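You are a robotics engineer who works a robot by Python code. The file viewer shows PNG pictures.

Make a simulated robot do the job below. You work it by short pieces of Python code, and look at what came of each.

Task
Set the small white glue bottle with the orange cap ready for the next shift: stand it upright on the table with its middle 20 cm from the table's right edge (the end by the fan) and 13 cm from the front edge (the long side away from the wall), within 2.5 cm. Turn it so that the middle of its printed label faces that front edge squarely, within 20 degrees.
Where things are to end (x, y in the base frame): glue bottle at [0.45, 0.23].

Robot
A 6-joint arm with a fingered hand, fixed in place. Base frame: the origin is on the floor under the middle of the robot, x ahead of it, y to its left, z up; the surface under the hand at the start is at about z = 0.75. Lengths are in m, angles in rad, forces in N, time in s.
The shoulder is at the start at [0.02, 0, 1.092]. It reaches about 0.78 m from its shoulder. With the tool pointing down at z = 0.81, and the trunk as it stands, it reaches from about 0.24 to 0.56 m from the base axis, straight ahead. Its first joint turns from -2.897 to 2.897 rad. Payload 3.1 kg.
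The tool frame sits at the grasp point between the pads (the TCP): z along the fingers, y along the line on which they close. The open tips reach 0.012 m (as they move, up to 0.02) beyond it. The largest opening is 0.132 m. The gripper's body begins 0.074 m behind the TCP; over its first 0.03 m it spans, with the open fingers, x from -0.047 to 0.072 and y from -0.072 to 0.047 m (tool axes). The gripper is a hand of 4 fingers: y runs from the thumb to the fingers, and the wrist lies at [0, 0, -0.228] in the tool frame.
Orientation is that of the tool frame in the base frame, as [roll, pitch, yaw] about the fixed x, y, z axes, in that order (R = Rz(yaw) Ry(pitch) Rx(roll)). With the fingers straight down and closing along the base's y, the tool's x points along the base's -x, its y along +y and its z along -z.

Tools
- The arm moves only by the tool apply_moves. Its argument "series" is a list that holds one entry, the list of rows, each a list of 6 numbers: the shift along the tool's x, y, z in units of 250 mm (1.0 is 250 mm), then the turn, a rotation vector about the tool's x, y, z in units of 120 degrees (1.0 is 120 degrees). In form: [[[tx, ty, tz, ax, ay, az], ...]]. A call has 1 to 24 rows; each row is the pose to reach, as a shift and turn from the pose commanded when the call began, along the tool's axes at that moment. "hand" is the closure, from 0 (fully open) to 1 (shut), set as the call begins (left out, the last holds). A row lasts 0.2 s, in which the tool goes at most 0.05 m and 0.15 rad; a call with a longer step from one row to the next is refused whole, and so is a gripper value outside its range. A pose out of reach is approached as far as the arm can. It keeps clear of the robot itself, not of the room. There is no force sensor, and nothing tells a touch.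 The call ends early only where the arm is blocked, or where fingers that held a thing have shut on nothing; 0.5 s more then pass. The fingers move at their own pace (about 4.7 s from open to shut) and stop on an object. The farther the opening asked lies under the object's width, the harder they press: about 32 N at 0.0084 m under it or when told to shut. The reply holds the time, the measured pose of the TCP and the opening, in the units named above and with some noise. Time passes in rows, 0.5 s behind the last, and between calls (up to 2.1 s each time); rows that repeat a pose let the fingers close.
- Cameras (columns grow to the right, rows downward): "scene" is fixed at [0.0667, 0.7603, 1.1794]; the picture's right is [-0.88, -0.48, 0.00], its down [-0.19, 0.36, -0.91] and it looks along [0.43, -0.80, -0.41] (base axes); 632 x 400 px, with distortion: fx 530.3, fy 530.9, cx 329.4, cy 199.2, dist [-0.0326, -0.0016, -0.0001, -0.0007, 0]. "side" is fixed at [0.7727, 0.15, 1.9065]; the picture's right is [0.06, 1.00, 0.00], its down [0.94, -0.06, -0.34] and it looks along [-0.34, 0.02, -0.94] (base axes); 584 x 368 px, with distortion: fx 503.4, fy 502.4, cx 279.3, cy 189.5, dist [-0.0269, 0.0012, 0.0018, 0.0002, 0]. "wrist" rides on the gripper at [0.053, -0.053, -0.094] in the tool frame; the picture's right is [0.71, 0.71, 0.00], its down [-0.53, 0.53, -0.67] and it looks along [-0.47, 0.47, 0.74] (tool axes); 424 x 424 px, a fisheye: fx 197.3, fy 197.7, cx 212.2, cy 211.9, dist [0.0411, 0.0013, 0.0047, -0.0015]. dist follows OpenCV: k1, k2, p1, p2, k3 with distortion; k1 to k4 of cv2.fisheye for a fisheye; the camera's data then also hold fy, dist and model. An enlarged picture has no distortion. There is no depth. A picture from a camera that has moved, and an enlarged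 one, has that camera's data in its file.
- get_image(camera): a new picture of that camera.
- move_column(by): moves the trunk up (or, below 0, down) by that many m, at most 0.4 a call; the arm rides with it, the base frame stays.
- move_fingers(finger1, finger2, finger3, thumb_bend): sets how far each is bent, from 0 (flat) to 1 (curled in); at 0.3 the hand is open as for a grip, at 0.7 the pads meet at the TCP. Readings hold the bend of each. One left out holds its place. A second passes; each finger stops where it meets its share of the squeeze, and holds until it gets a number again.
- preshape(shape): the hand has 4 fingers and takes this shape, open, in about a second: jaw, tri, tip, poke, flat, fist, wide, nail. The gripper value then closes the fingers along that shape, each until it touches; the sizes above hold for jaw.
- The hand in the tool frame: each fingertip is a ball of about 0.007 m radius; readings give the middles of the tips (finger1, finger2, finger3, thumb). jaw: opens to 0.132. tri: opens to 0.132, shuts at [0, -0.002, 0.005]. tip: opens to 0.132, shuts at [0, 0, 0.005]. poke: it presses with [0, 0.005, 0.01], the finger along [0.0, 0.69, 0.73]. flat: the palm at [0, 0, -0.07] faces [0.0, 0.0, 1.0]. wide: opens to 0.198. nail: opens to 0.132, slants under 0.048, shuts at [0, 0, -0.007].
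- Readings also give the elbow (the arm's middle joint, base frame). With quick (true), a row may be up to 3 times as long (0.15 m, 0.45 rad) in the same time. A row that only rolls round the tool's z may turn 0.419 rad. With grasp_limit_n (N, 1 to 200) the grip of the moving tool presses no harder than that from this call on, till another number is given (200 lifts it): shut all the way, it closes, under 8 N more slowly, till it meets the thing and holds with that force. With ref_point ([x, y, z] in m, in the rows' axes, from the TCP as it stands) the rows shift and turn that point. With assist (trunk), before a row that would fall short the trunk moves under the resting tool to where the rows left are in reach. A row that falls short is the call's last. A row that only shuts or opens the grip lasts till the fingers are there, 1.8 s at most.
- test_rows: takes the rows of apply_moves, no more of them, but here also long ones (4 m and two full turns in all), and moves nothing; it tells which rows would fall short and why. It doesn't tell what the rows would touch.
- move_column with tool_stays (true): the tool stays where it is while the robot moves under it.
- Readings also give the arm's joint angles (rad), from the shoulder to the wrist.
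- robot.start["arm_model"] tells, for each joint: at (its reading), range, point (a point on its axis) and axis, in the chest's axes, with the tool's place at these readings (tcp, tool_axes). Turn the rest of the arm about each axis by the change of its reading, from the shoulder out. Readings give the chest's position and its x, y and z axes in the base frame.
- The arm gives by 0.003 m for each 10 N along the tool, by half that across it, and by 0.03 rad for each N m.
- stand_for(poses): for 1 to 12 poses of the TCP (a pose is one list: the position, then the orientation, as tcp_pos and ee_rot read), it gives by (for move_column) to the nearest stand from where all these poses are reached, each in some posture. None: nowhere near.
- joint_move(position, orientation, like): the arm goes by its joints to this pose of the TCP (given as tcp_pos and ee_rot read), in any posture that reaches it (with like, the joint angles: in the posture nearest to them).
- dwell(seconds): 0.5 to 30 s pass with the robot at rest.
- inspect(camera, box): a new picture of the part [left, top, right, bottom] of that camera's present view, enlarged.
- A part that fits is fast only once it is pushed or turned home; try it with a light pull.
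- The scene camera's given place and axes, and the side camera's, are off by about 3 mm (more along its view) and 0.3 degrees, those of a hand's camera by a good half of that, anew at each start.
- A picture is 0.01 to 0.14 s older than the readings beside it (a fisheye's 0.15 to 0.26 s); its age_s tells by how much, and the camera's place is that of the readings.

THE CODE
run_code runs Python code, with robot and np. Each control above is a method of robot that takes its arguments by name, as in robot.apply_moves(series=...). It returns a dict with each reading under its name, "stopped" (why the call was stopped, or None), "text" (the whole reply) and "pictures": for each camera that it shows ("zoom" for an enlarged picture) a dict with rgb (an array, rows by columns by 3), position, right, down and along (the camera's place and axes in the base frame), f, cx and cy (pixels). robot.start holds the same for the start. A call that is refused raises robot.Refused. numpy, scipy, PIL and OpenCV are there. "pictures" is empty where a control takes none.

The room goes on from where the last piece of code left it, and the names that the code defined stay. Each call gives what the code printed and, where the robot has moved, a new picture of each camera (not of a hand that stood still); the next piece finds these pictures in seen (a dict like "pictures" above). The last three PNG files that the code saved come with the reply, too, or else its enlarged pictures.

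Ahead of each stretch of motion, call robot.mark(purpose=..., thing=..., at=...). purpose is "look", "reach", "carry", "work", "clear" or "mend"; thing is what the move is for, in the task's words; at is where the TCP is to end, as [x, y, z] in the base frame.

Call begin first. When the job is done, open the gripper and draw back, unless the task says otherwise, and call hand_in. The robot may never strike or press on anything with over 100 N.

Request:
begin()

```text
The code runs in /workdir/runs/start0.
t: 0.0
tcp_pos: [0.3864, 0.191, 0.9468]
ee_rot: [-3.139, -0.002, 3.141]
opening: 0.1318
shape: jaw
bend: [0.3, 0.3, 0.3, 0.3]
fingertips: [[0.0721, 0.0001, 0.0058], [-0.0002, 0.0721, 0.005], [-0.0712, -0.0008, 0.005], [0.0003, -0.0739, 0.0045]]
joint angles: [-0.48, 0.555, 0.0, 1.642, 0.0, 0.944, -1.091]
elbow: [0.1742, 0.0787, 1.3081]
trunk travel left (down, up): [-0.216, 0.169]
chest position: [0.0013, 0.0008, 1.0913]
chest axes: [[1.0, 0.0, -0.0011], [0.0, 1.0, -0.0013], [0.0011, 0.0013, 1.0]]
at 0 s; pictures: scene, wrist, side
```

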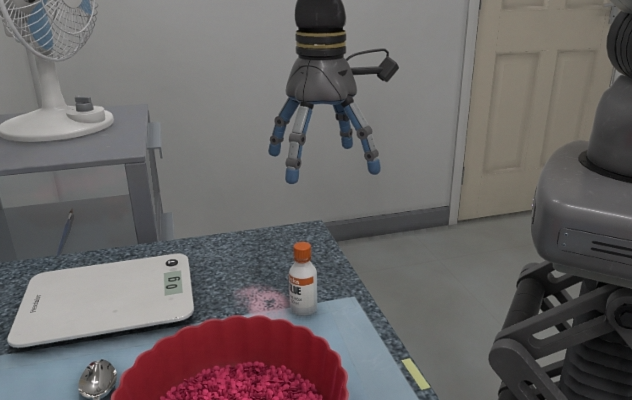

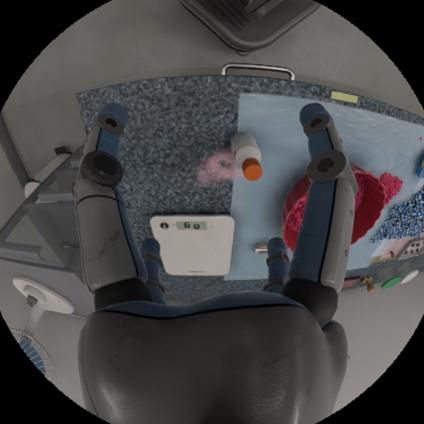

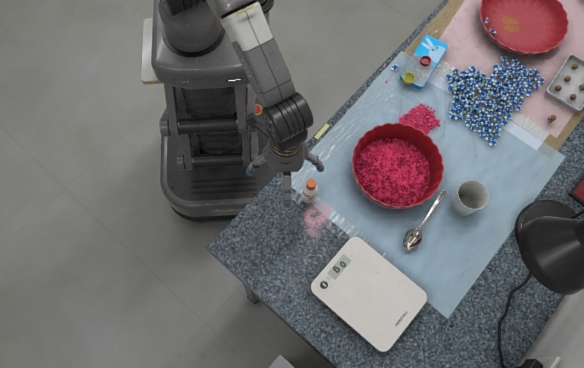

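```python
print({k:v for k,v in robot.start.items() if k!='pictures'})
for c,p in robot.start['pictures'].items():
    print(c,{k:v for k,v in p.items() if k!='rgb'})
a=robot.inspect(camera='scene',box=[255,230,350,330])
b=robot.inspect(camera='side',box=[275,160,345,230])
c=robot.inspect(camera='wrist',box=[205,115,285,195])
for r in (a,b,c):
    print(r['text'])
    for k,p in r['pictures'].items(): print(k,p['rgb'].shape,{k:v for k,v in p.items() if k!='rgb'})
```

```text
{'stopped': None, 'text': 't: 0.0\ntcp_pos: [0.3864, 0.191, 0.9468]\nee_rot: [-3.139, -0.002, 3.141]\nopening: 0.1318\nshape: jaw\nbend: [0.3, 0.3, 0.3, 0.3]\nfingertips: [[0.0721, 0.0001, 0.0058], [-0.0002, 0.0721, 0.005], [-0.0712, -0.0008, 0.005], [0.0003, -0.0739, 0.0045]]\njoint angles: [-0.48, 0.555, 0.0, 1.642, 0.0, 0.944, -1.091]\nelbow: [0.1742, 0.0787, 1.3081]\ntrunk travel left (down, up): [-0.216, 0.169]\nchest position: [0.0013, 0.0008, 1.0913]\nchest axes: [[1.0, 0.0, -0.0011], [0.0, 1.0, -0.0013], [0.0011, 0.0013, 1.0]]', 't': 0.0, 'tcp_pos': [0.3864, 0.191, 0.9468], 'ee_rot': [-3.139, -0.002, 3.141], 'opening': 0.1318, 'shape': 'jaw', 'bend': [0.3, 0.3, 0.3, 0.3], 'fingertips': [[0.0721, 0.0001, 0.0058], [-0.0002, 0.0721, 0.005], [-0.0712, -0.0008, 0.005], [0.0003, -0.0739, 0.0045]], 'joint angles': [-0.48, 0.555, 0.0, 1.642, 0.0, 0.944, -1.091], 'elbow': [0.1742, 0.0787, 1.3081], 'trunk travel left (down, up)': [-0.216, 0.169], 'chest position': [0.0013, 0.0008, 1.0913], 'chest axes': [[1.0, 0.0, -0.0011], [0.0, 1.0, -0.0013], [0.0011, 0.0013, 1.0]], 'arm_model': {'at': [-0.47944, 0.55519, 0.0, 1.64253, 0.00017, 0.9437, -1.09135], 'range': [[-2.86234, 2.86234], [-1.46608, 2.05949], [0.0, 0.0], [0.03491, 2.56563], [-2.86234, 2.86234], [-2.00713, 2.00713], [-3.00197, 3.00197]], 'point':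 [[0.019, -0.0012, -0.1504], [0.0188, -0.0014, 0.0007], [0.0573, 0.0186, 0.0708], [0.1724, 0.0783, 0.2167], [0.252, 0.1197, 0.1933], [0.3842, 0.1886, 0.0857], [0.3843, 0.1887, 0.0157]], 'axis': [[0.0011, 0.0013, -1.0], [-0.4613, 0.8872, 0.0006], [0.0, 0.0, 0.0], [-0.4613, 0.8872, 0.0006], [0.7192, 0.3744, -0.5853], [-0.4612, 0.8873, 0.0008], [0.0012, 0.0015, -1.0]], 'slides': [False, False, False, False, False, False, False], 'tcp': [0.3845, 0.1889, -0.1421], 'tool_axes': [[-1.0, 0.0, -0.0012], [0.0, 1.0, 0.0015], [0.0012, 0.0015, -1.0]]}}
scene {'position': array([0.0667, 0.7603, 1.1794]), 'right': array([-0.8799, -0.4752,  0.    ]), 'down': array([-0.193 ,  0.3573, -0.9138]), 'along': array([ 0.4342, -0.8041, -0.4061]), 'f': 530.3, 'cx': 329.4, 'cy': 199.2, 'fy': 530.9, 'dist': array([-0.0326, -0.0016, -0.0001, -0.0007,  0.    ]), 'model': 'radial', 'age_s': 0.081}
wrist {'position': array([0.3328, 0.1378, 1.0409]), 'right': array([-7.063e-01,  7.079e-01, -1.000e-04]), 'down': array([0.5269, 0.5256, 0.6679]), 'along': array([ 0.4729,  0.4718, -0.7442]), 'f': 197.3, 'cx': 212.2, 'cy': 211.9, 'fy': 197.7, 'dist': array([ 0.0411,  0.0013,  0.0047, -0.0015]), 'model': 'fisheye', 'age_s': 0.233}
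side {'position': array([0.7727, 0.15  , 1.9065]), 'right': array([0.0602, 0.9982, 0.    ]), 'down': array([ 0.9391, -0.0566, -0.339 ]), 'along': array([-0.3383,  0.0204, -0.9408]), 'f': 503.4, 'cx': 279.3, 'cy': 189.5, 'fy': 502.4, 'dist': array([-0.0269,  0.0012,  0.0018,  0.0002,  0.    ]), 'model': 'radial', 'age_s': 0.081}
3.95 times; it has an f, cx and cy of its own
zoom (396, 632, 3) {'position': array([0.0667, 0.7603, 1.1794]), 'right': array([-0.8799, -0.4752,  0.    ]), 'down': array([-0.193 ,  0.3573, -0.9138]), 'along': array([ 0.4342, -0.8041, -0.4061]), 'f': 2095.0, 'cx': 422.3, 'cy': -121.8, 'age_s': 0.081}
5.30 times; it has an f, cx and cy of its own
zoom (372, 584, 3) {'position': array([0.7727, 0.15  , 1.9065]), 'right': array([0.0602, 0.9982, 0.    ]), 'down': array([ 0.9391, -0.0566, -0.339 ]), 'along': array([-0.3383,  0.0204, -0.9408]), 'f': 2669.3, 'cx': 128.9, 'cy': 156.8, 'age_s': 0.081}
4.62 times; it has an f, cx and cy of its own
zoom (424, 424, 3) {'position': array([0.3328, 0.1378, 1.0409]), 'right': array([-7.063e-01,  7.079e-01, -1.000e-04]), 'down': array([0.5269, 0.5256, 0.6679]), 'along': array([ 0.4729,  0.4718, -0.7442]), 'f': 910.9, 'cx': 40.6, 'cy': 501.9, 'age_s': 0.233}
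at 0 s; pictures: 002_zoom.png, 003_zoom.png, 004_zoom.png
```

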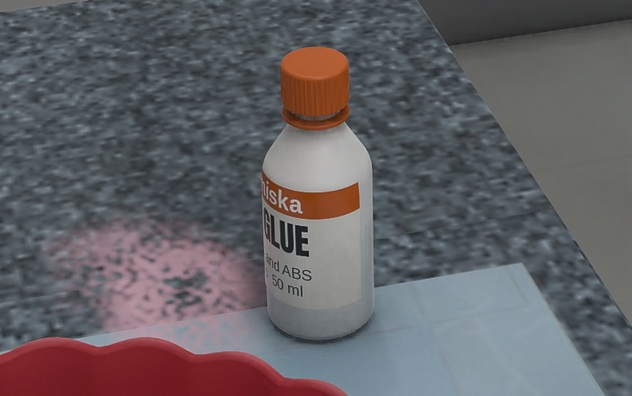

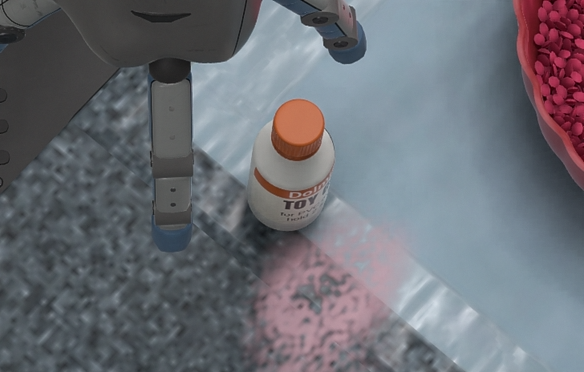

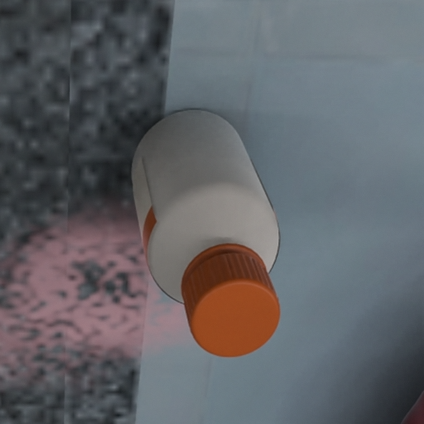

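```python
import cv2
from PIL import Image
def ray(p,u,v):
    fy=p.get('fy',p['f'])
    if 'dist' in p:
        K=np.array([[p['f'],0,p['cx']],[0,fy,p['cy']],[0,0,1]])
        pt=np.array([[[u,v]]],float)
        if p['model']=='fisheye': x,y=cv2.fisheye.undistortPoints(pt,K,np.array(p['dist']))[0,0]
        else: x,y=cv2.undistortPoints(pt,K,np.array(p['dist']))[0,0]
    else: x,y=(u-p['cx'])/p['f'],(v-p['cy'])/fy
    d=x*p['right']+y*p['down']+p['along']
    return np.array(p['position']),d/np.linalg.norm(d)
def onz(p,u,v,z):
    o,d=ray(p,u,v); return o+d*(z-o[2])/d[2]
def tri(rs):
    A=sum(np.eye(3)-np.outer(d,d) for o,d in rs); bb=sum((np.eye(3)-np.outer(d,d))@o for o,d in rs)
    x=np.linalg.solve(A,bb); return x,[np.linalg.norm(np.cross(x-o,d)) for o,d in rs]
def proj(p,X):
    X=np.atleast_2d(X)-p['position']
    C=np.stack([X@p['right'],X@p['down'],X@p['along']],1)
    fy=p.get('fy',p['f'])
    K=np.array([[p['f'],0,p['cx']],[0,fy,p['cy']],[0,0,1]])
    if 'dist' in p:
        if p['model']=='fisheye': return cv2.fisheye.projectPoints(C[None],np.zeros(3),np.zeros(3),K,np.array(p['dist']))[0][0]
        return cv2.projectPoints(C,np.zeros(3),np.zeros(3),K,np.array(p['dist']))[0][:,0]
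    return np.stack([p['f']*C[:,0]/C[:,2]+p['cx'],fy*C[:,1]/C[:,2]+p['cy']],1)
A,B,C=[r['pictures']['zoom'] for r in (a,b,c)]
print('cap',tri([ray(A,315,62),ray(B,299,121),ray(C,234,318)]))
print('cap',tri([ray(A,315,62),ray(B,299,121)]))
P=robot.start['pictures']
print('corner',tri([ray(P['scene'],322,220),ray(P['side'],207,248),ray(P['wrist'],77,94)]))
for z in (0.74,0.75,0.76):
    print(z,onz(P['side'],207,248,z),onz(P['side'],446,0,z),onz(P['side'],336,367,z))
z1=robot.inspect(camera='side',box=[190,190,370,368])['pictures']['zoom']
z2=robot.inspect(camera='side',box=[280,0,460,170])['pictures']['zoom']
z3=robot.inspect(camera='scene',box=[200,200,460,400])['pictures']['zoom']
```

```text
cap (array([0.38083443, 0.24865947, 0.84840782]), [np.float64(0.0018137452410670058), np.float64(0.0028789753833208865), np.float64(0.0020115915338915994)])
cap (array([0.38159728, 0.24704819, 0.84711146]), [np.float64(0.0019053276689824103), np.float64(0.001905327668982352)])
corner (array([ 4.92886368e-01, -3.24366322e-04,  7.49522064e-01]), [np.float64(0.0007594144845568385), np.float64(0.002713257974102312), np.float64(0.0031857589577257315)])
0.74 [ 0.48996436 -0.00427085  0.74      ] [-0.19836362  0.68908205  0.74      ] [0.77362069 0.27430741 0.74      ]
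0.75 [ 0.49238815 -0.00294834  0.75      ] [-0.19003903  0.68446069  0.75      ] [0.7736128  0.27324176 0.75      ]
0.76 [ 0.49481195 -0.00162583  0.76      ] [-0.18171444  0.67983933  0.76      ] [0.7736049  0.27217612 0.76      ]
at 0 s; pictures: 005_zoom.png, 006_zoom.png, 007_zoom.png
```

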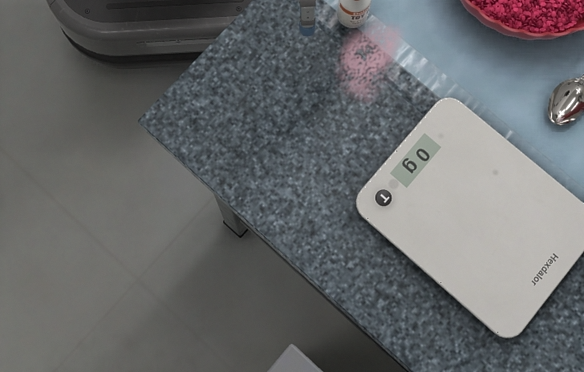

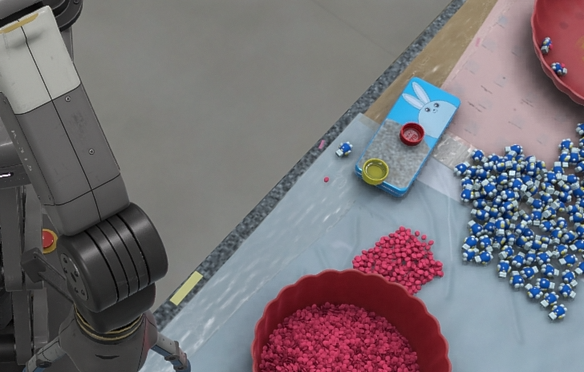

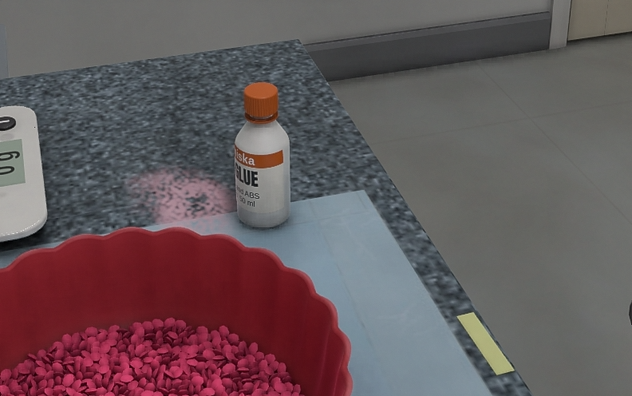

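```python
cor=onz(z1,138,121,0.75); e1=onz(z2,450,0,0.75); e2=onz(z1,408,369,0.75)
uF=(e1-cor)/np.linalg.norm(e1-cor); uR=(e2-cor)/np.linalg.norm(e2-cor)
print(cor,uF,uR,uF@uR,'goal',cor+0.2*uF+0.13*uR)
cs=onz(z3,300,40,0.75); es=onz(z3,531,395,0.75); er=onz(z3,0,79,0.75)
uFs=(es-cs)/np.linalg.norm(es-cs);uRs=(er-cs)/np.linalg.norm(er-cs)
print(cs,uFs,uRs,'goal',cs+0.2*uFs+0.13*uRs)
# per-camera bottle axis
ztop=0.847
cen={'A':onz(A,315,62,ztop),'B':onz(B,299,121,ztop),'C':onz(C,234,318,ztop)}
print(cen)
th=np.linspace(0,2*np.pi,90)
ims=[]
for n,p in zip('ABC',(A,B,C)):
    im=cv2.resize(p['rgb'],None,fx=2,fy=2,interpolation=cv2.INTER_CUBIC)
    c0=cen[n]
    for r,z in ((0.0185,0.753),(0.0185,0.81),(0.011,0.846),(0.011,0.828)):
        X=np.stack([c0[0]+r*np.cos(th),c0[1]+r*np.sin(th),z+0*th],1)
        cv2.polylines(im,[np.int32(proj(p,X)*2+0.5)],True,(0,255,0),1)
    u,v=np.int32(proj(p,[c0[0],c0[1],0.8])[0]*2)
    im=np.pad(im,((400,400),(400,400),(0,0)))
    ims.append(im[v+400-350:v+400+350,u+400-220:u+400+220])
Image.fromarray(np.hstack(ims)).save('fit.png')
rows=[]
az=np.radians(np.arange(-135,225,0.25)); zz=np.arange(0.815,0.75,-0.0002)
AZ,ZZ=np.meshgrid(az,zz)
for n,p in zip('ABC',(A,B,C)):
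    c0=cen[n]; r=0.0182
    X=np.stack([c0[0]+r*np.cos(AZ),c0[1]+r*np.sin(AZ),ZZ],-1)
    uv=proj(p,X.reshape(-1,3)).reshape(*AZ.shape,2).astype(np.float32)
    im=cv2.remap(p['rgb'],uv[...,0],uv[...,1],cv2.INTER_CUBIC)
    vis=((p['position']-X)[...,0]*np.cos(AZ)+(p['position']-X)[...,1]*np.sin(AZ))>0
    im[~vis]=0
    for d in range(-135,225,15):
        x=int((d+135)*4); cv2.line(im,(x,0),(x,10),(0,255,0)); cv2.putText(im,str(d),(x-10,24),0,0.4,(0,255,0))
    rows.append(im)
Image.fromarray(np.vstack(rows)).save('unwrap.png')
# bowl rim
from scipy.optimize import least_squares
sp=[(352,160),(443,170),(395,124),(398,208),(365,134),(430,197),(428,137),(364,192)]
cp=[(135,358),(180,331),(236,316),(290,323),(325,341),(347,374)]
def res(q):
    return [np.linalg.norm(onz(P['side'],u,v,q[2])[:2]-q[:2])-q[3] for u,v in sp]+[np.linalg.norm(onz(P['scene'],u,v,q[2])[:2]-q[:2])-q[3] for u,v in cp]
s=least_squares(res,[0.35,0.42,0.83,0.1]);print('bowl',s.x,np.round(s.fun,4))
print('scale',[onz(P['side'],u,v,0.77) for u,v in ((354,236),(310,287))])
```

```text
[ 0.49232376 -0.00505832  0.75      ] [-0.70873533  0.70547448  0.        ] [0.7107675  0.70342702 0.        ] -0.007496230372264931 goal [0.44297647 0.22748209 0.75      ]
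[4.92307491e-01 3.12787347e-04 7.50000000e-01] [-0.70835189  0.70585948  0.        ] [0.70958858 0.70461624 0.        ] goal [0.44288363 0.23308479 0.75      ]
{'A': array([0.38273768, 0.24870567, 0.847     ]), 'B': array([0.3799551, 0.2459278, 0.847    ]), 'C': array([0.38056908, 0.25161433, 0.847     ])}
bowl [0.3339695  0.45686935 0.8108278  0.10767918] [ 0.001  -0.0016  0.0006 -0.0007  0.0015 -0.003  -0.0001  0.0004  0.0062
 -0.0002 -0.0005 -0.0034 -0.0014  0.0014]
scale [array([0.48925782, 0.34095401, 0.77      ]), array([0.6006569 , 0.22938035, 0.77      ])]
at 0 s; pictures: fit.png, unwrap.png
```

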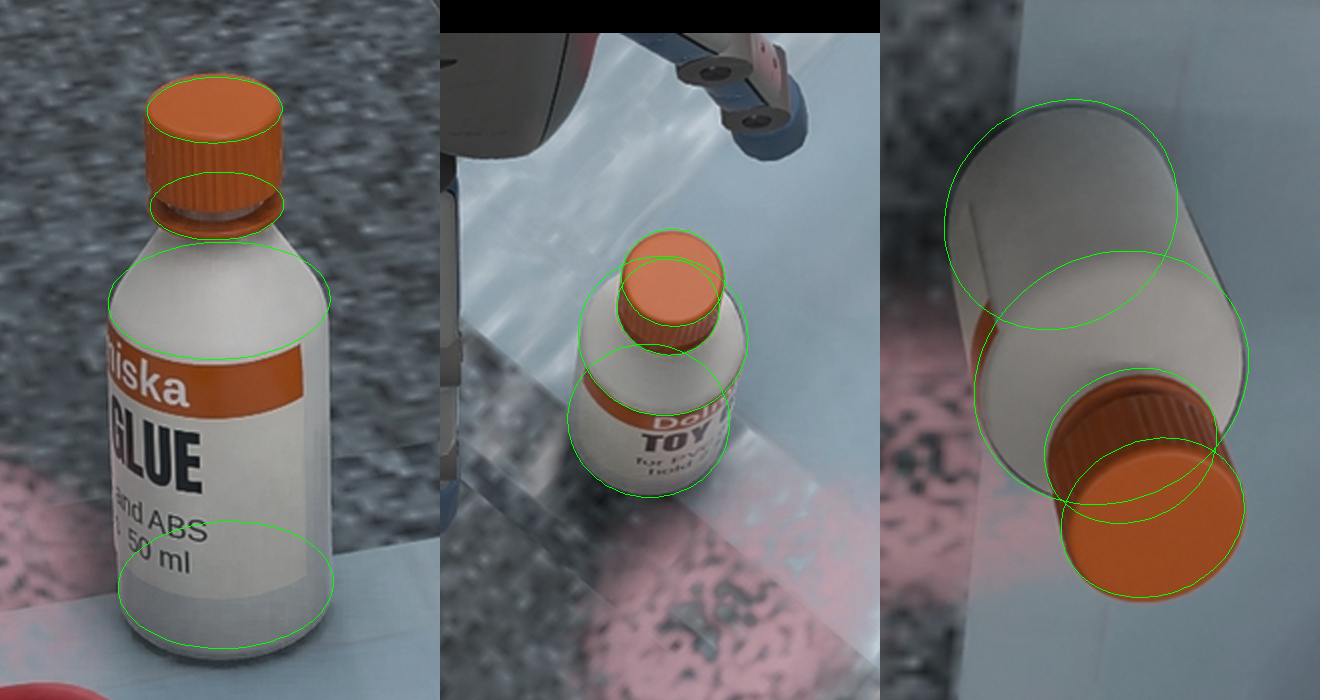

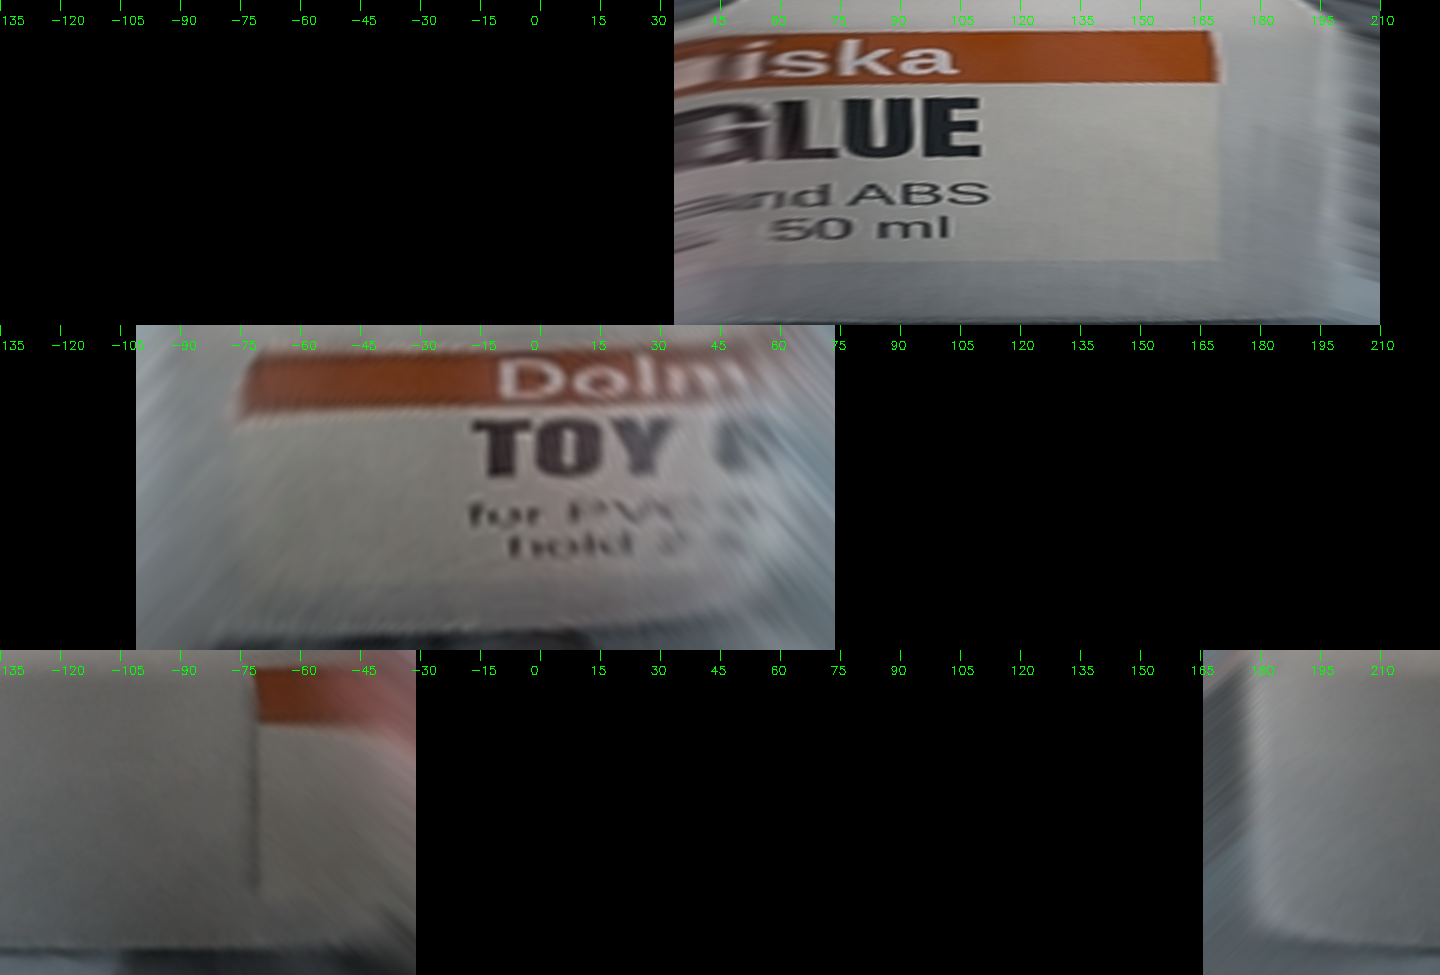

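```python
from scipy.spatial.transform import Rotation as Rot
pc=np.array(robot.start['tcp_pos']); Rc=Rot.from_euler('xyz',robot.start['ee_rot'])
Rdown=Rot.from_euler('xyz',[np.pi,0,np.pi])
def Ryaw(deg): return Rot.from_euler('z',deg,degrees=True)*Rdown
def mkrows(poses):
    out=[];prev=np.zeros(3)
    for p,R in poses:
        t=Rc.inv().apply(np.array(p)-pc)/0.25
        rv=(Rc.inv()*R).as_rotvec()
        n=np.linalg.norm(rv)
        if n>1e-6:
            alt=rv*(1-2*np.pi/n)
            if np.linalg.norm(alt-prev)<np.linalg.norm(rv-prev): rv=alt
        prev=rv
        out.append([float(x) for x in (*t,*(rv/np.radians(120)))])
    return out
def go(poses,**kw):
    global pc,Rc
    r=robot.apply_moves(series=[mkrows(poses)],**kw)
    pc,Rc=np.array(poses[-1][0],float),poses[-1][1]
    print(r['stopped'],r['text']);return r
bx=np.array([0.381,0.2495])
p0=pc.copy(); p2=np.array([*bx,0.865]); p1=np.array([*bx,0.93])
ss=[(1-np.cos(np.pi*i/7))/2 for i in range(1,8)]
poses=[((1-s)**2*p0+2*s*(1-s)*p1+s*s*p2,Rdown) for s in ss]
goal=np.array([0.4465,0.2305])
print(robot.test_rows(series=[mkrows(poses+[([*bx,0.8],Rdown),([*bx,0.825],Rdown),([0.41,0.24,0.825],Ryaw(-90)),([*goal,0.825],Ryaw(-175)),([*goal,0.8],Ryaw(-183))])])['text'])
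robot.mark(purpose='reach',thing='glue bottle',at=[0.381,0.2495,0.8])
r=go(poses,hand=0.35)
```

```text
every row is in reach
fingertips at the last pose, as now bent (base frame): [[0.518, 0.227, 0.797], [0.442, 0.158, 0.796], [0.374, 0.234, 0.796], [0.45, 0.303, 0.797]]
None t: 2.4
tcp_pos: [0.3794, 0.2493, 0.866]
ee_rot: [-3.139, -0.002, 3.141]
opening: 0.0849
shape: jaw
bend: [0.44, 0.44, 0.44, 0.44]
fingertips: [[0.0493, 0.0004, 0.0046], [0.0012, 0.0484, 0.0059], [-0.0484, 0.0008, 0.0052], [0.0001, -0.0506, 0.0047]]
joint angles: [-0.604, 0.791, 0.0, 1.552, 0.0, 0.801, -0.967]
elbow: [0.2005, 0.1221, 1.2601]
joints allow a turn about the tool's z of: [3.84, -1.92]
trunk travel left (down, up): [-0.216, 0.169]
chest position: [0.0013, 0.001, 1.0913]
chest axes: [[1.0, 0.0, -0.0011], [0.0, 1.0, -0.0014], [0.0011, 0.0014, 1.0]]
at 2 s; pictures: scene, wrist, side
```

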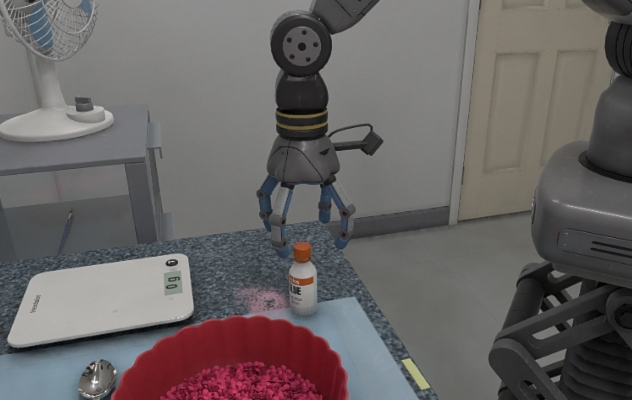

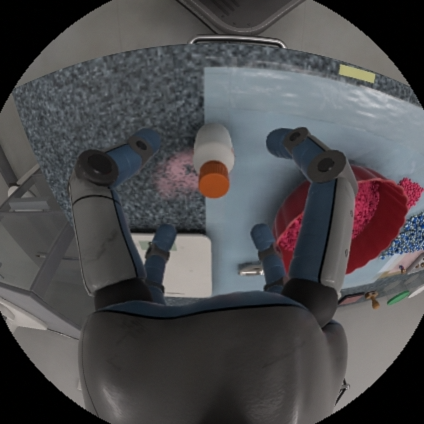

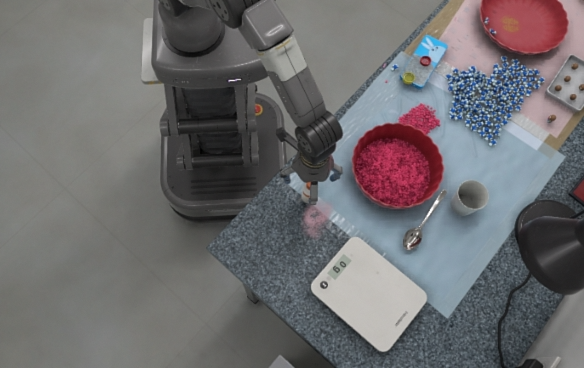

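```python
W=robot.inspect(camera='wrist',box=[165,110,265,210])['pictures']['zoom']
S=robot.inspect(camera='scene',box=[240,180,370,325])['pictures']['zoom']
print(proj(W,[*bx,0.847]),W['position'])
im=cv2.resize(W['rgb'],None,fx=2,fy=2,interpolation=cv2.INTER_CUBIC)
for rr,z in ((0.018,0.753),(0.018,0.81),(0.011,0.846)):
    X=np.stack([bx[0]+rr*np.cos(th),bx[1]+rr*np.sin(th),z+0*th],1)
    cv2.polylines(im,[np.int32(proj(W,X)*2+0.5)],True,(0,255,0),1)
Image.fromarray(im).save('w.png')
im=cv2.resize(S['rgb'],None,fx=2,fy=2,interpolation=cv2.INTER_CUBIC)
for t in r['fingertips']:
    X=np.array(r['tcp_pos'])+Rot.from_euler('xyz',r['ee_rot']).apply(t)
    cv2.circle(im,tuple(int(v) for v in proj(S,X)[0]*2+0.5),4,(0,255,0),1)
Image.fromarray(im).save('s.png')
```

```text
[[189.85293318 324.00273151]] [0.3259 0.197  0.961 ]
at 2 s; pictures: w.png, s.png
```

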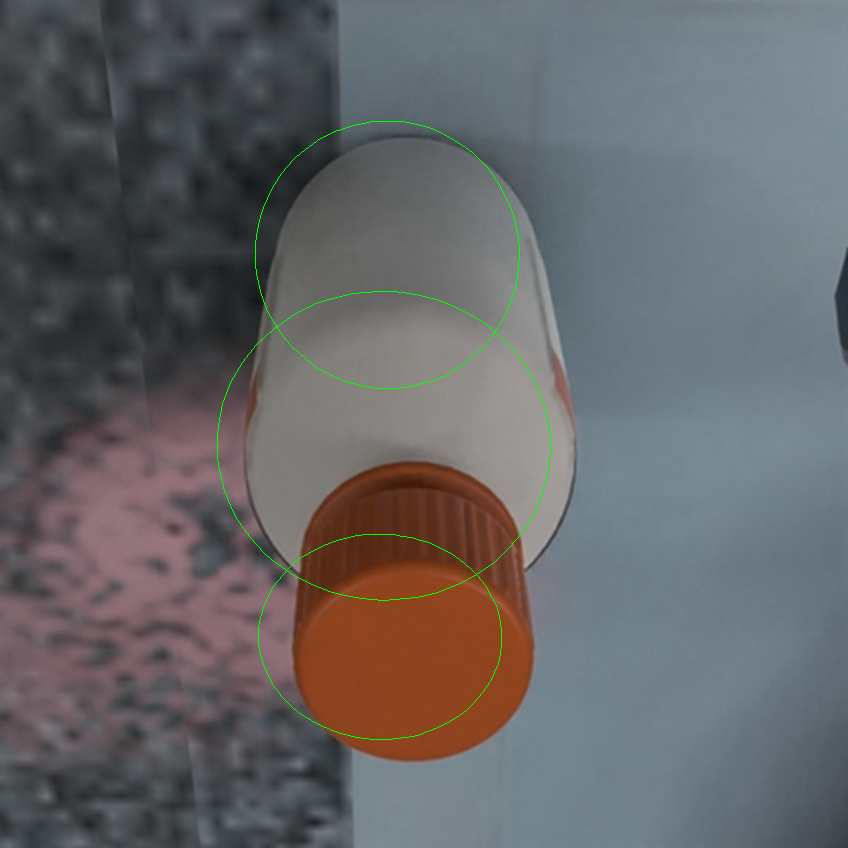

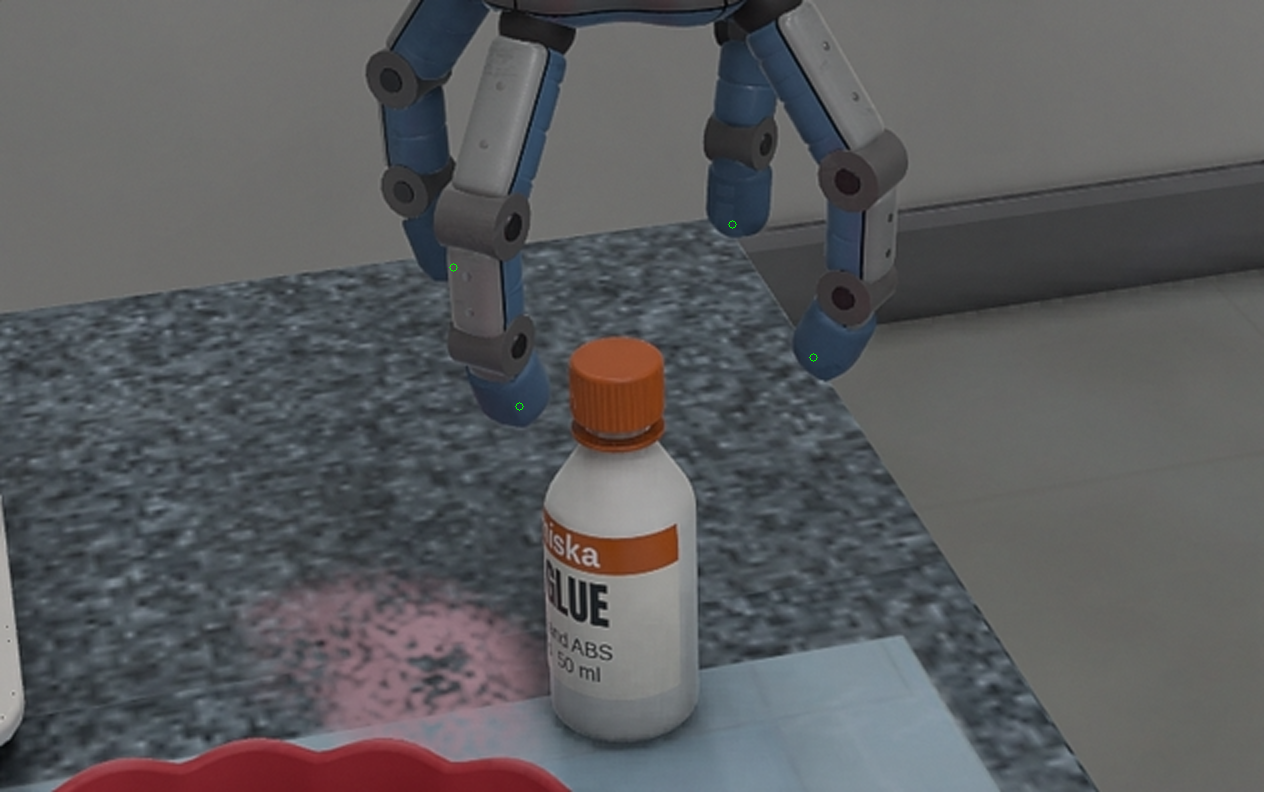

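```python
g=np.array([0.3827,0.2515,0.799])
robot.mark(purpose='reach',thing='glue bottle',at=[float(v) for v in g])
p0=pc.copy()
ss=[(1-np.cos(np.pi*i/5))/2 for i in range(1,6)]
r=go([(p0+(g-p0)*s,Rdown) for s in ss],hand=0.5)
r=go([(g,Rdown)]*2,hand=1.0,grasp_limit_n=12)
```

```text
None t: 3.8
tcp_pos: [0.3824, 0.2519, 0.8007]
ee_rot: [-3.137, -0.004, 3.141]
opening: 0.0655
shape: jaw
bend: [0.5, 0.5, 0.5, 0.5]
fingertips: [[0.0403, 0.0002, 0.005], [0.0005, 0.0402, 0.0048], [-0.0399, 0.0002, 0.0052], [-0.0003, -0.0399, 0.0046]]
joint angles: [-0.606, 0.967, 0.0, 1.503, 0.0, 0.674, -0.965]
elbow: [0.2218, 0.1406, 1.2186]
joints allow a turn about the tool's z of: [3.84, -1.92]
trunk travel left (down, up): [-0.216, 0.169]
chest position: [0.0014, 0.0011, 1.0913]
chest axes: [[1.0, 0.0, -0.0012], [0.0, 1.0, -0.0015], [0.0012, 0.0015, 1.0]]
None t: 6.0
tcp_pos: [0.3825, 0.2518, 0.8008]
ee_rot: [-3.139, -0.002, 3.141]
opening: 0.0287
shape: jaw
bend: [0.62, 0.6, 0.61, 0.62]
fingertips: [[0.0207, -0.0002, 0.0053], [0.0002, 0.0221, 0.0052], [-0.0217, -0.0001, 0.0045], [-0.0002, -0.0196, 0.0044]]
joint angles: [-0.606, 0.965, 0.0, 1.504, 0.0, 0.674, -0.965]
elbow: [0.2218, 0.1406, 1.2186]
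joints allow a turn about the tool's z of: [3.84, -1.92]
trunk travel left (down, up): [-0.216, 0.169]
chest position: [0.0014, 0.0011, 1.0913]
chest axes: [[1.0, 0.0, -0.0012], [0.0, 1.0, -0.0015], [0.0012, 0.0015, 1.0]]
at 6 s; pictures: scene, wrist, side
```

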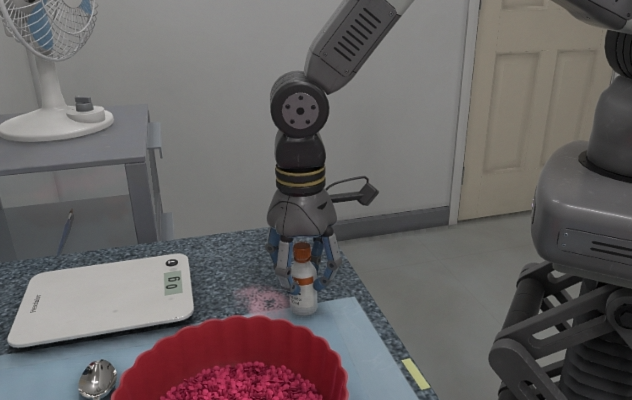

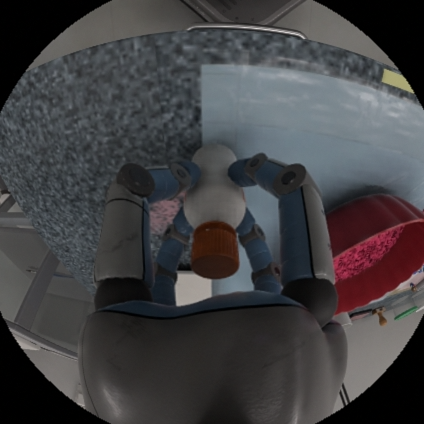

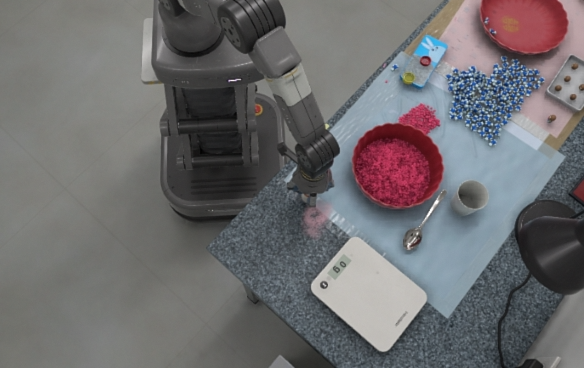

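```python
S2=robot.inspect(camera='scene',box=[255,230,350,330])['pictures']['zoom']
W2=robot.inspect(camera='wrist',box=[140,135,290,285])['pictures']['zoom']
```

```text
at 6 s; pictures: 016_zoom.png, 017_zoom.png
```

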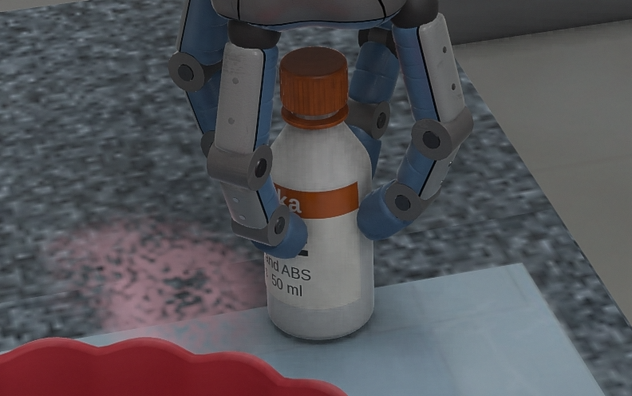

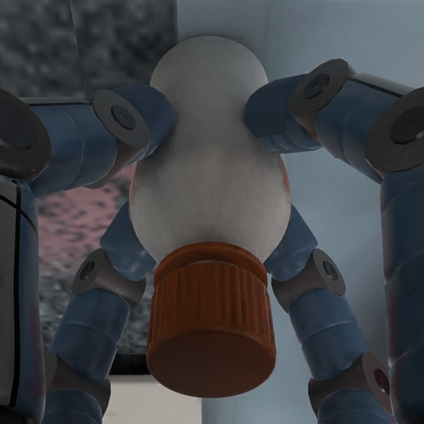

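```python
w=np.array([0,0.5]+[1]*21+[0.5]); f=np.cumsum(w)/w.sum()
h=[0.007,0.016,0.022]+[0.025]*16+[0.023,0.02,0.016,0.012,0.01]
poses=[]
for fi,hi in zip(f,h):
    s=(1-np.cos(np.pi*fi))/2
    poses.append(([*(g[:2]+(goal-g[:2])*s),g[2]+hi],Ryaw(-182*fi)))
robot.mark(purpose='carry',thing='glue bottle',at=[float(goal[0]),float(goal[1]),0.799])
r=go(poses)
S3=robot.inspect(camera='scene',box=[215,220,310,320])['pictures']['zoom']
W3=robot.inspect(camera='wrist',box=[140,135,290,285])['pictures']['zoom']
```

```text
None t: 11.3
tcp_pos: [0.4458, 0.2311, 0.8097]
ee_rot: [-3.136, 0.002, -0.03]
opening: 0.029
shape: jaw
bend: [0.62, 0.61, 0.61, 0.61]
fingertips: [[0.0207, -0.0002, 0.0053], [0.0002, 0.0221, 0.0052], [-0.0217, -0.0001, 0.0045], [-0.0002, -0.0196, 0.0044]]
joint angles: [-0.492, 1.07, 0.0, 1.225, 0.007, 0.843, 2.087]
elbow: [0.2477, 0.1209, 1.195]
joints allow a turn about the tool's z of: [0.873, -5.061]
trunk travel left (down, up): [-0.216, 0.169]
chest position: [0.0016, 0.001, 1.0913]
chest axes: [[1.0, 0.0, -0.0014], [0.0, 1.0, -0.0015], [0.0014, 0.0015, 1.0]]
at 11 s; pictures: scene, wrist, side, 019_zoom.png, 020_zoom.png
```

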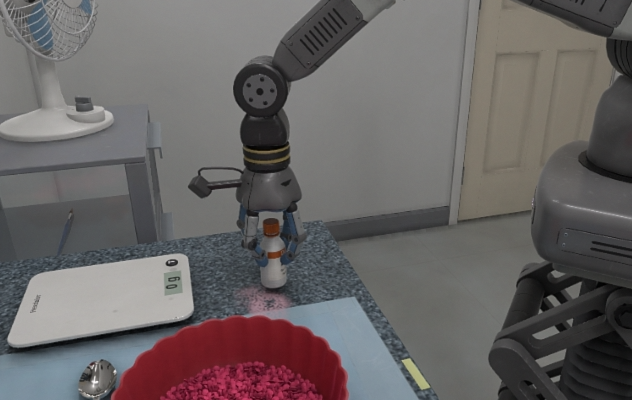

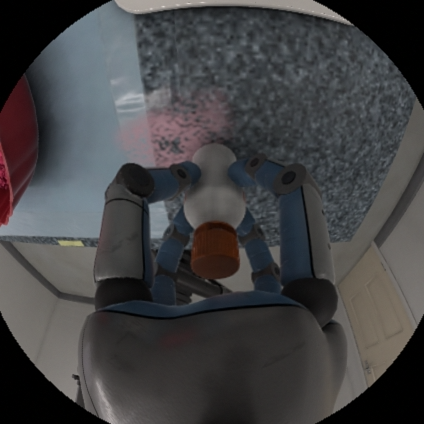

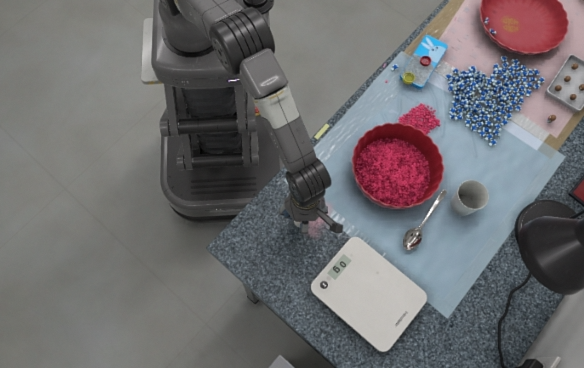

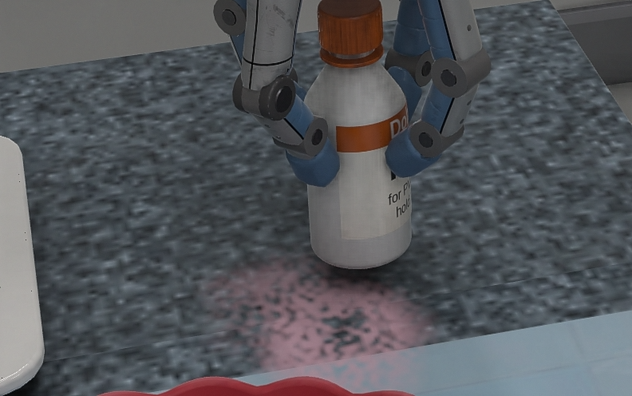

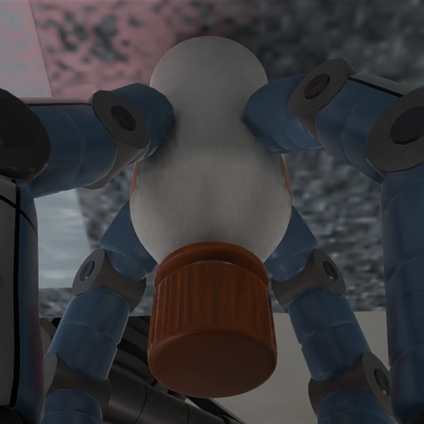

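```python
r=go([([*goal,z],Ryaw(-182)) for z in (0.804,0.8005,0.7987)])
S4=robot.inspect(camera='scene',box=[215,220,310,320])['pictures']['zoom']
W4=robot.inspect(camera='wrist',box=[140,135,290,285])['pictures']['zoom']
```

```text
None t: 12.4
tcp_pos: [0.4471, 0.2291, 0.8002]
ee_rot: [-3.138, 0.002, -0.037]
opening: 0.0287
shape: jaw
bend: [0.62, 0.61, 0.61, 0.61]
fingertips: [[0.0207, -0.0002, 0.0053], [0.0002, 0.0221, 0.0052], [-0.0217, -0.0001, 0.0045], [-0.0002, -0.0196, 0.0044]]
joint angles: [-0.49, 1.098, 0.0, 1.211, 0.007, 0.831, 2.094]
elbow: [0.2495, 0.1211, 1.1869]
joints allow a turn about the tool's z of: [0.873, -5.061]
trunk travel left (down, up): [-0.216, 0.169]
chest position: [0.0016, 0.001, 1.0913]
chest axes: [[1.0, 0.0, -0.0013], [0.0, 1.0, -0.0015], [0.0013, 0.0015, 1.0]]
at 12 s; pictures: scene, wrist, side, 023_zoom.png, 024_zoom.png
```

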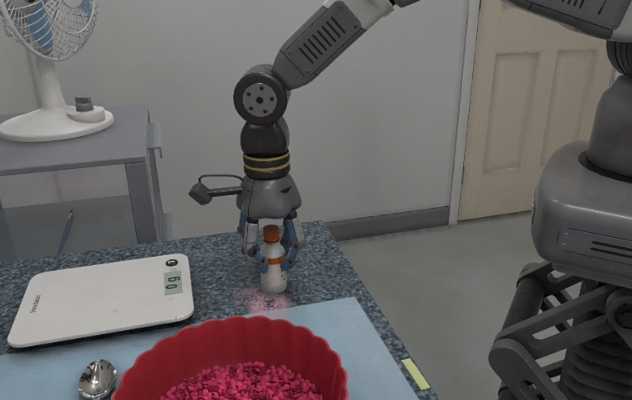

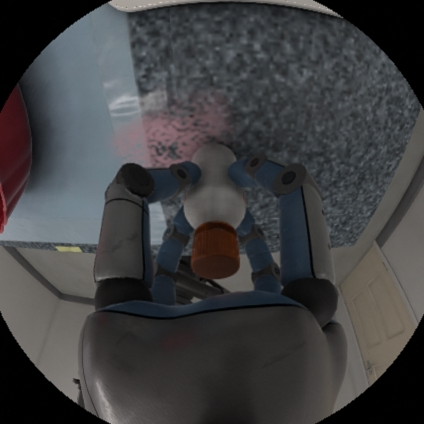

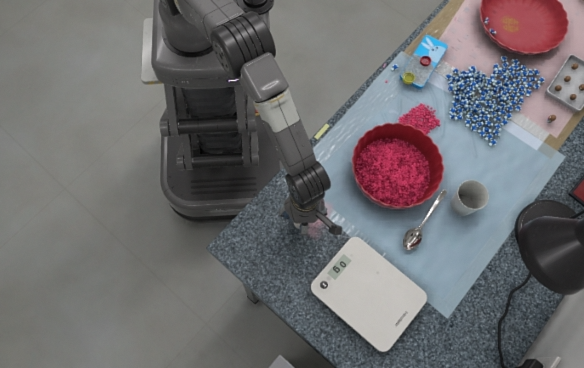

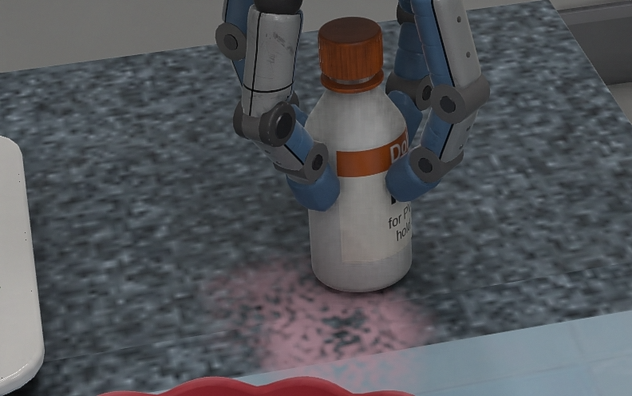

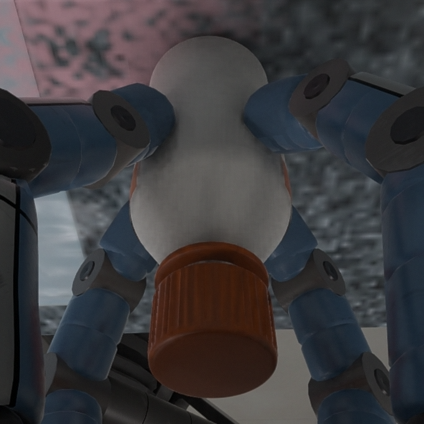

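```python
robot.mark(purpose='clear',thing='glue bottle',at=[float(goal[0]),float(goal[1]),0.96])
r=go([(pc.copy(),Rc)],hand=0.5)
if r['opening']>0.055:
    z0=pc[2]
    ss=[(1-np.cos(np.pi*i/9))/2 for i in range(1,10)]
    r=go([([*goal,z0+(0.96-z0)*s],Ryaw(-182)) for s in ss],hand=0.0)
S5=robot.inspect(camera='scene',box=[215,215,310,305])['pictures']['zoom']
B5=robot.inspect(camera='side',box=[270,180,340,250])['pictures']['zoom']
W5=robot.inspect(camera='wrist',box=[175,95,250,170])['pictures']['zoom']
```

```text
None t: 13.5
tcp_pos: [0.4471, 0.2295, 0.7998]
ee_rot: [-3.138, 0.002, -0.037]
opening: 0.0654
shape: jaw
bend: [0.5, 0.5, 0.5, 0.5]
fingertips: [[0.0385, -0.0002, 0.0061], [0.0004, 0.0404, 0.0052], [-0.0394, 0.0001, 0.005], [0.0007, -0.04, 0.0049]]
joint angles: [-0.492, 1.1, 0.0, 1.21, 0.007, 0.831, 2.096]
elbow: [0.2487, 0.1222, 1.186]
joints allow a turn about the tool's z of: [0.873, -5.061]
trunk travel left (down, up): [-0.216, 0.169]
chest position: [0.0016, 0.001, 1.0913]
chest axes: [[1.0, 0.0, -0.0014], [0.0, 1.0, -0.0014], [0.0014, 0.0014, 1.0]]
None t: 15.8
tcp_pos: [0.4473, 0.2298, 0.9606]
ee_rot: [-3.138, 0.002, -0.037]
opening: 0.1312
shape: jaw
bend: [0.3, 0.3, 0.3, 0.3]
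fingertips: [[0.0726, -0.0003, 0.0055], [-0.0004, 0.0733, 0.0047], [-0.073, 0.0001, 0.0053], [-0.0001, -0.0729, 0.0044]]
joint angles: [-0.492, 0.791, 0.0, 1.162, 0.005, 1.185, 2.098]
elbow: [0.2132, 0.1045, 1.2607]
joints allow a turn about the tool's z of: [0.873, -5.061]
trunk travel left (down, up): [-0.216, 0.169]
chest position: [0.0016, 0.0009, 1.0913]
chest axes: [[1.0, 0.0, -0.0013], [0.0, 1.0, -0.0014], [0.0013, 0.0014, 1.0]]
at 16 s; pictures: scene, wrist, side, 028_zoom.png, 029_zoom.png, 030_zoom.png
```

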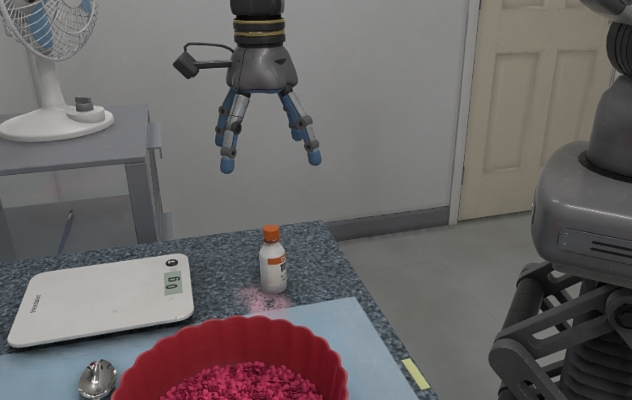

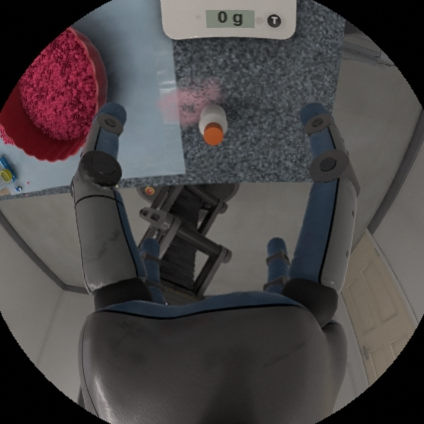

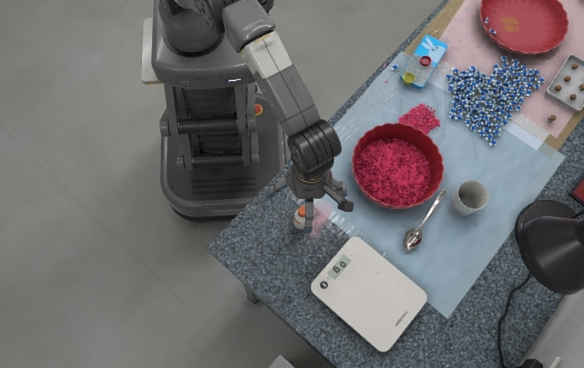

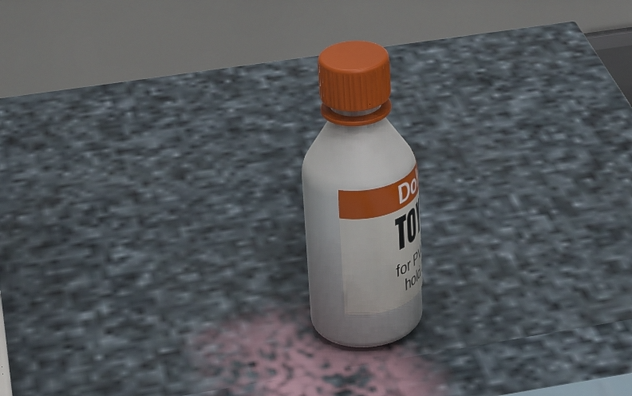

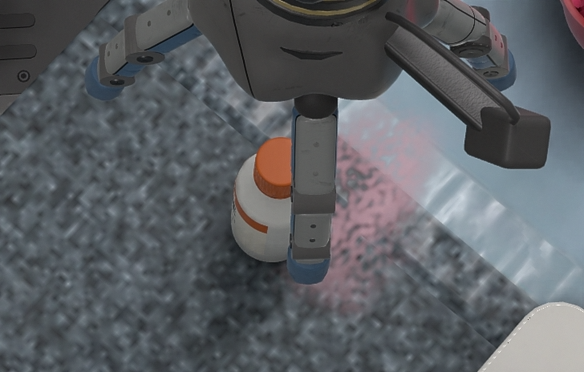

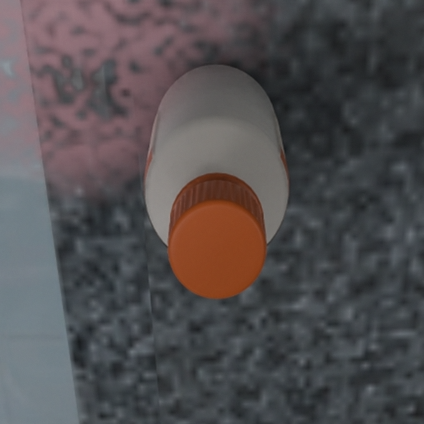

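```python
X,e=tri([ray(S5,354,56),ray(W5,217,250)]);print(X,e)
for c_,uf,ur in ((cor,uF,uR),(cs,uFs,uRs)): print('from right',(X-c_)@uf,'from front',(X-c_)@ur)
def azim(p,u,v,c0,rad=0.0182):
    o,d=ray(p,u,v);o=o[:2]-c0[:2];d=d[:2]/np.linalg.norm(d[:2])
    t=-o@d-np.sqrt((o@d)**2-o@o+rad**2);q=o+t*d;return np.degrees(np.arctan2(q[1],q[0]))
le=azim(S5,338.5,203,onz(S5,354,56,0.847))
print('label middle',le+121,'wanted',np.degrees(np.arctan2(-uRs[1],-uRs[0]))%360)
```

```text
[0.44602035 0.22832499 0.84793315] [np.float64(0.00104036774561069), np.float64(0.0010403677456106777)]
from right 0.1974628338439394 from front 0.13125716564466977
from right 0.1937321610633353 from front 0.1278162789035767
label middle 223.34081631673706 wanted 224.79854927558327
at 16 s; pictures: none, as the robot has not moved
```

Request:
hand_in()

```text
Handed in.
```

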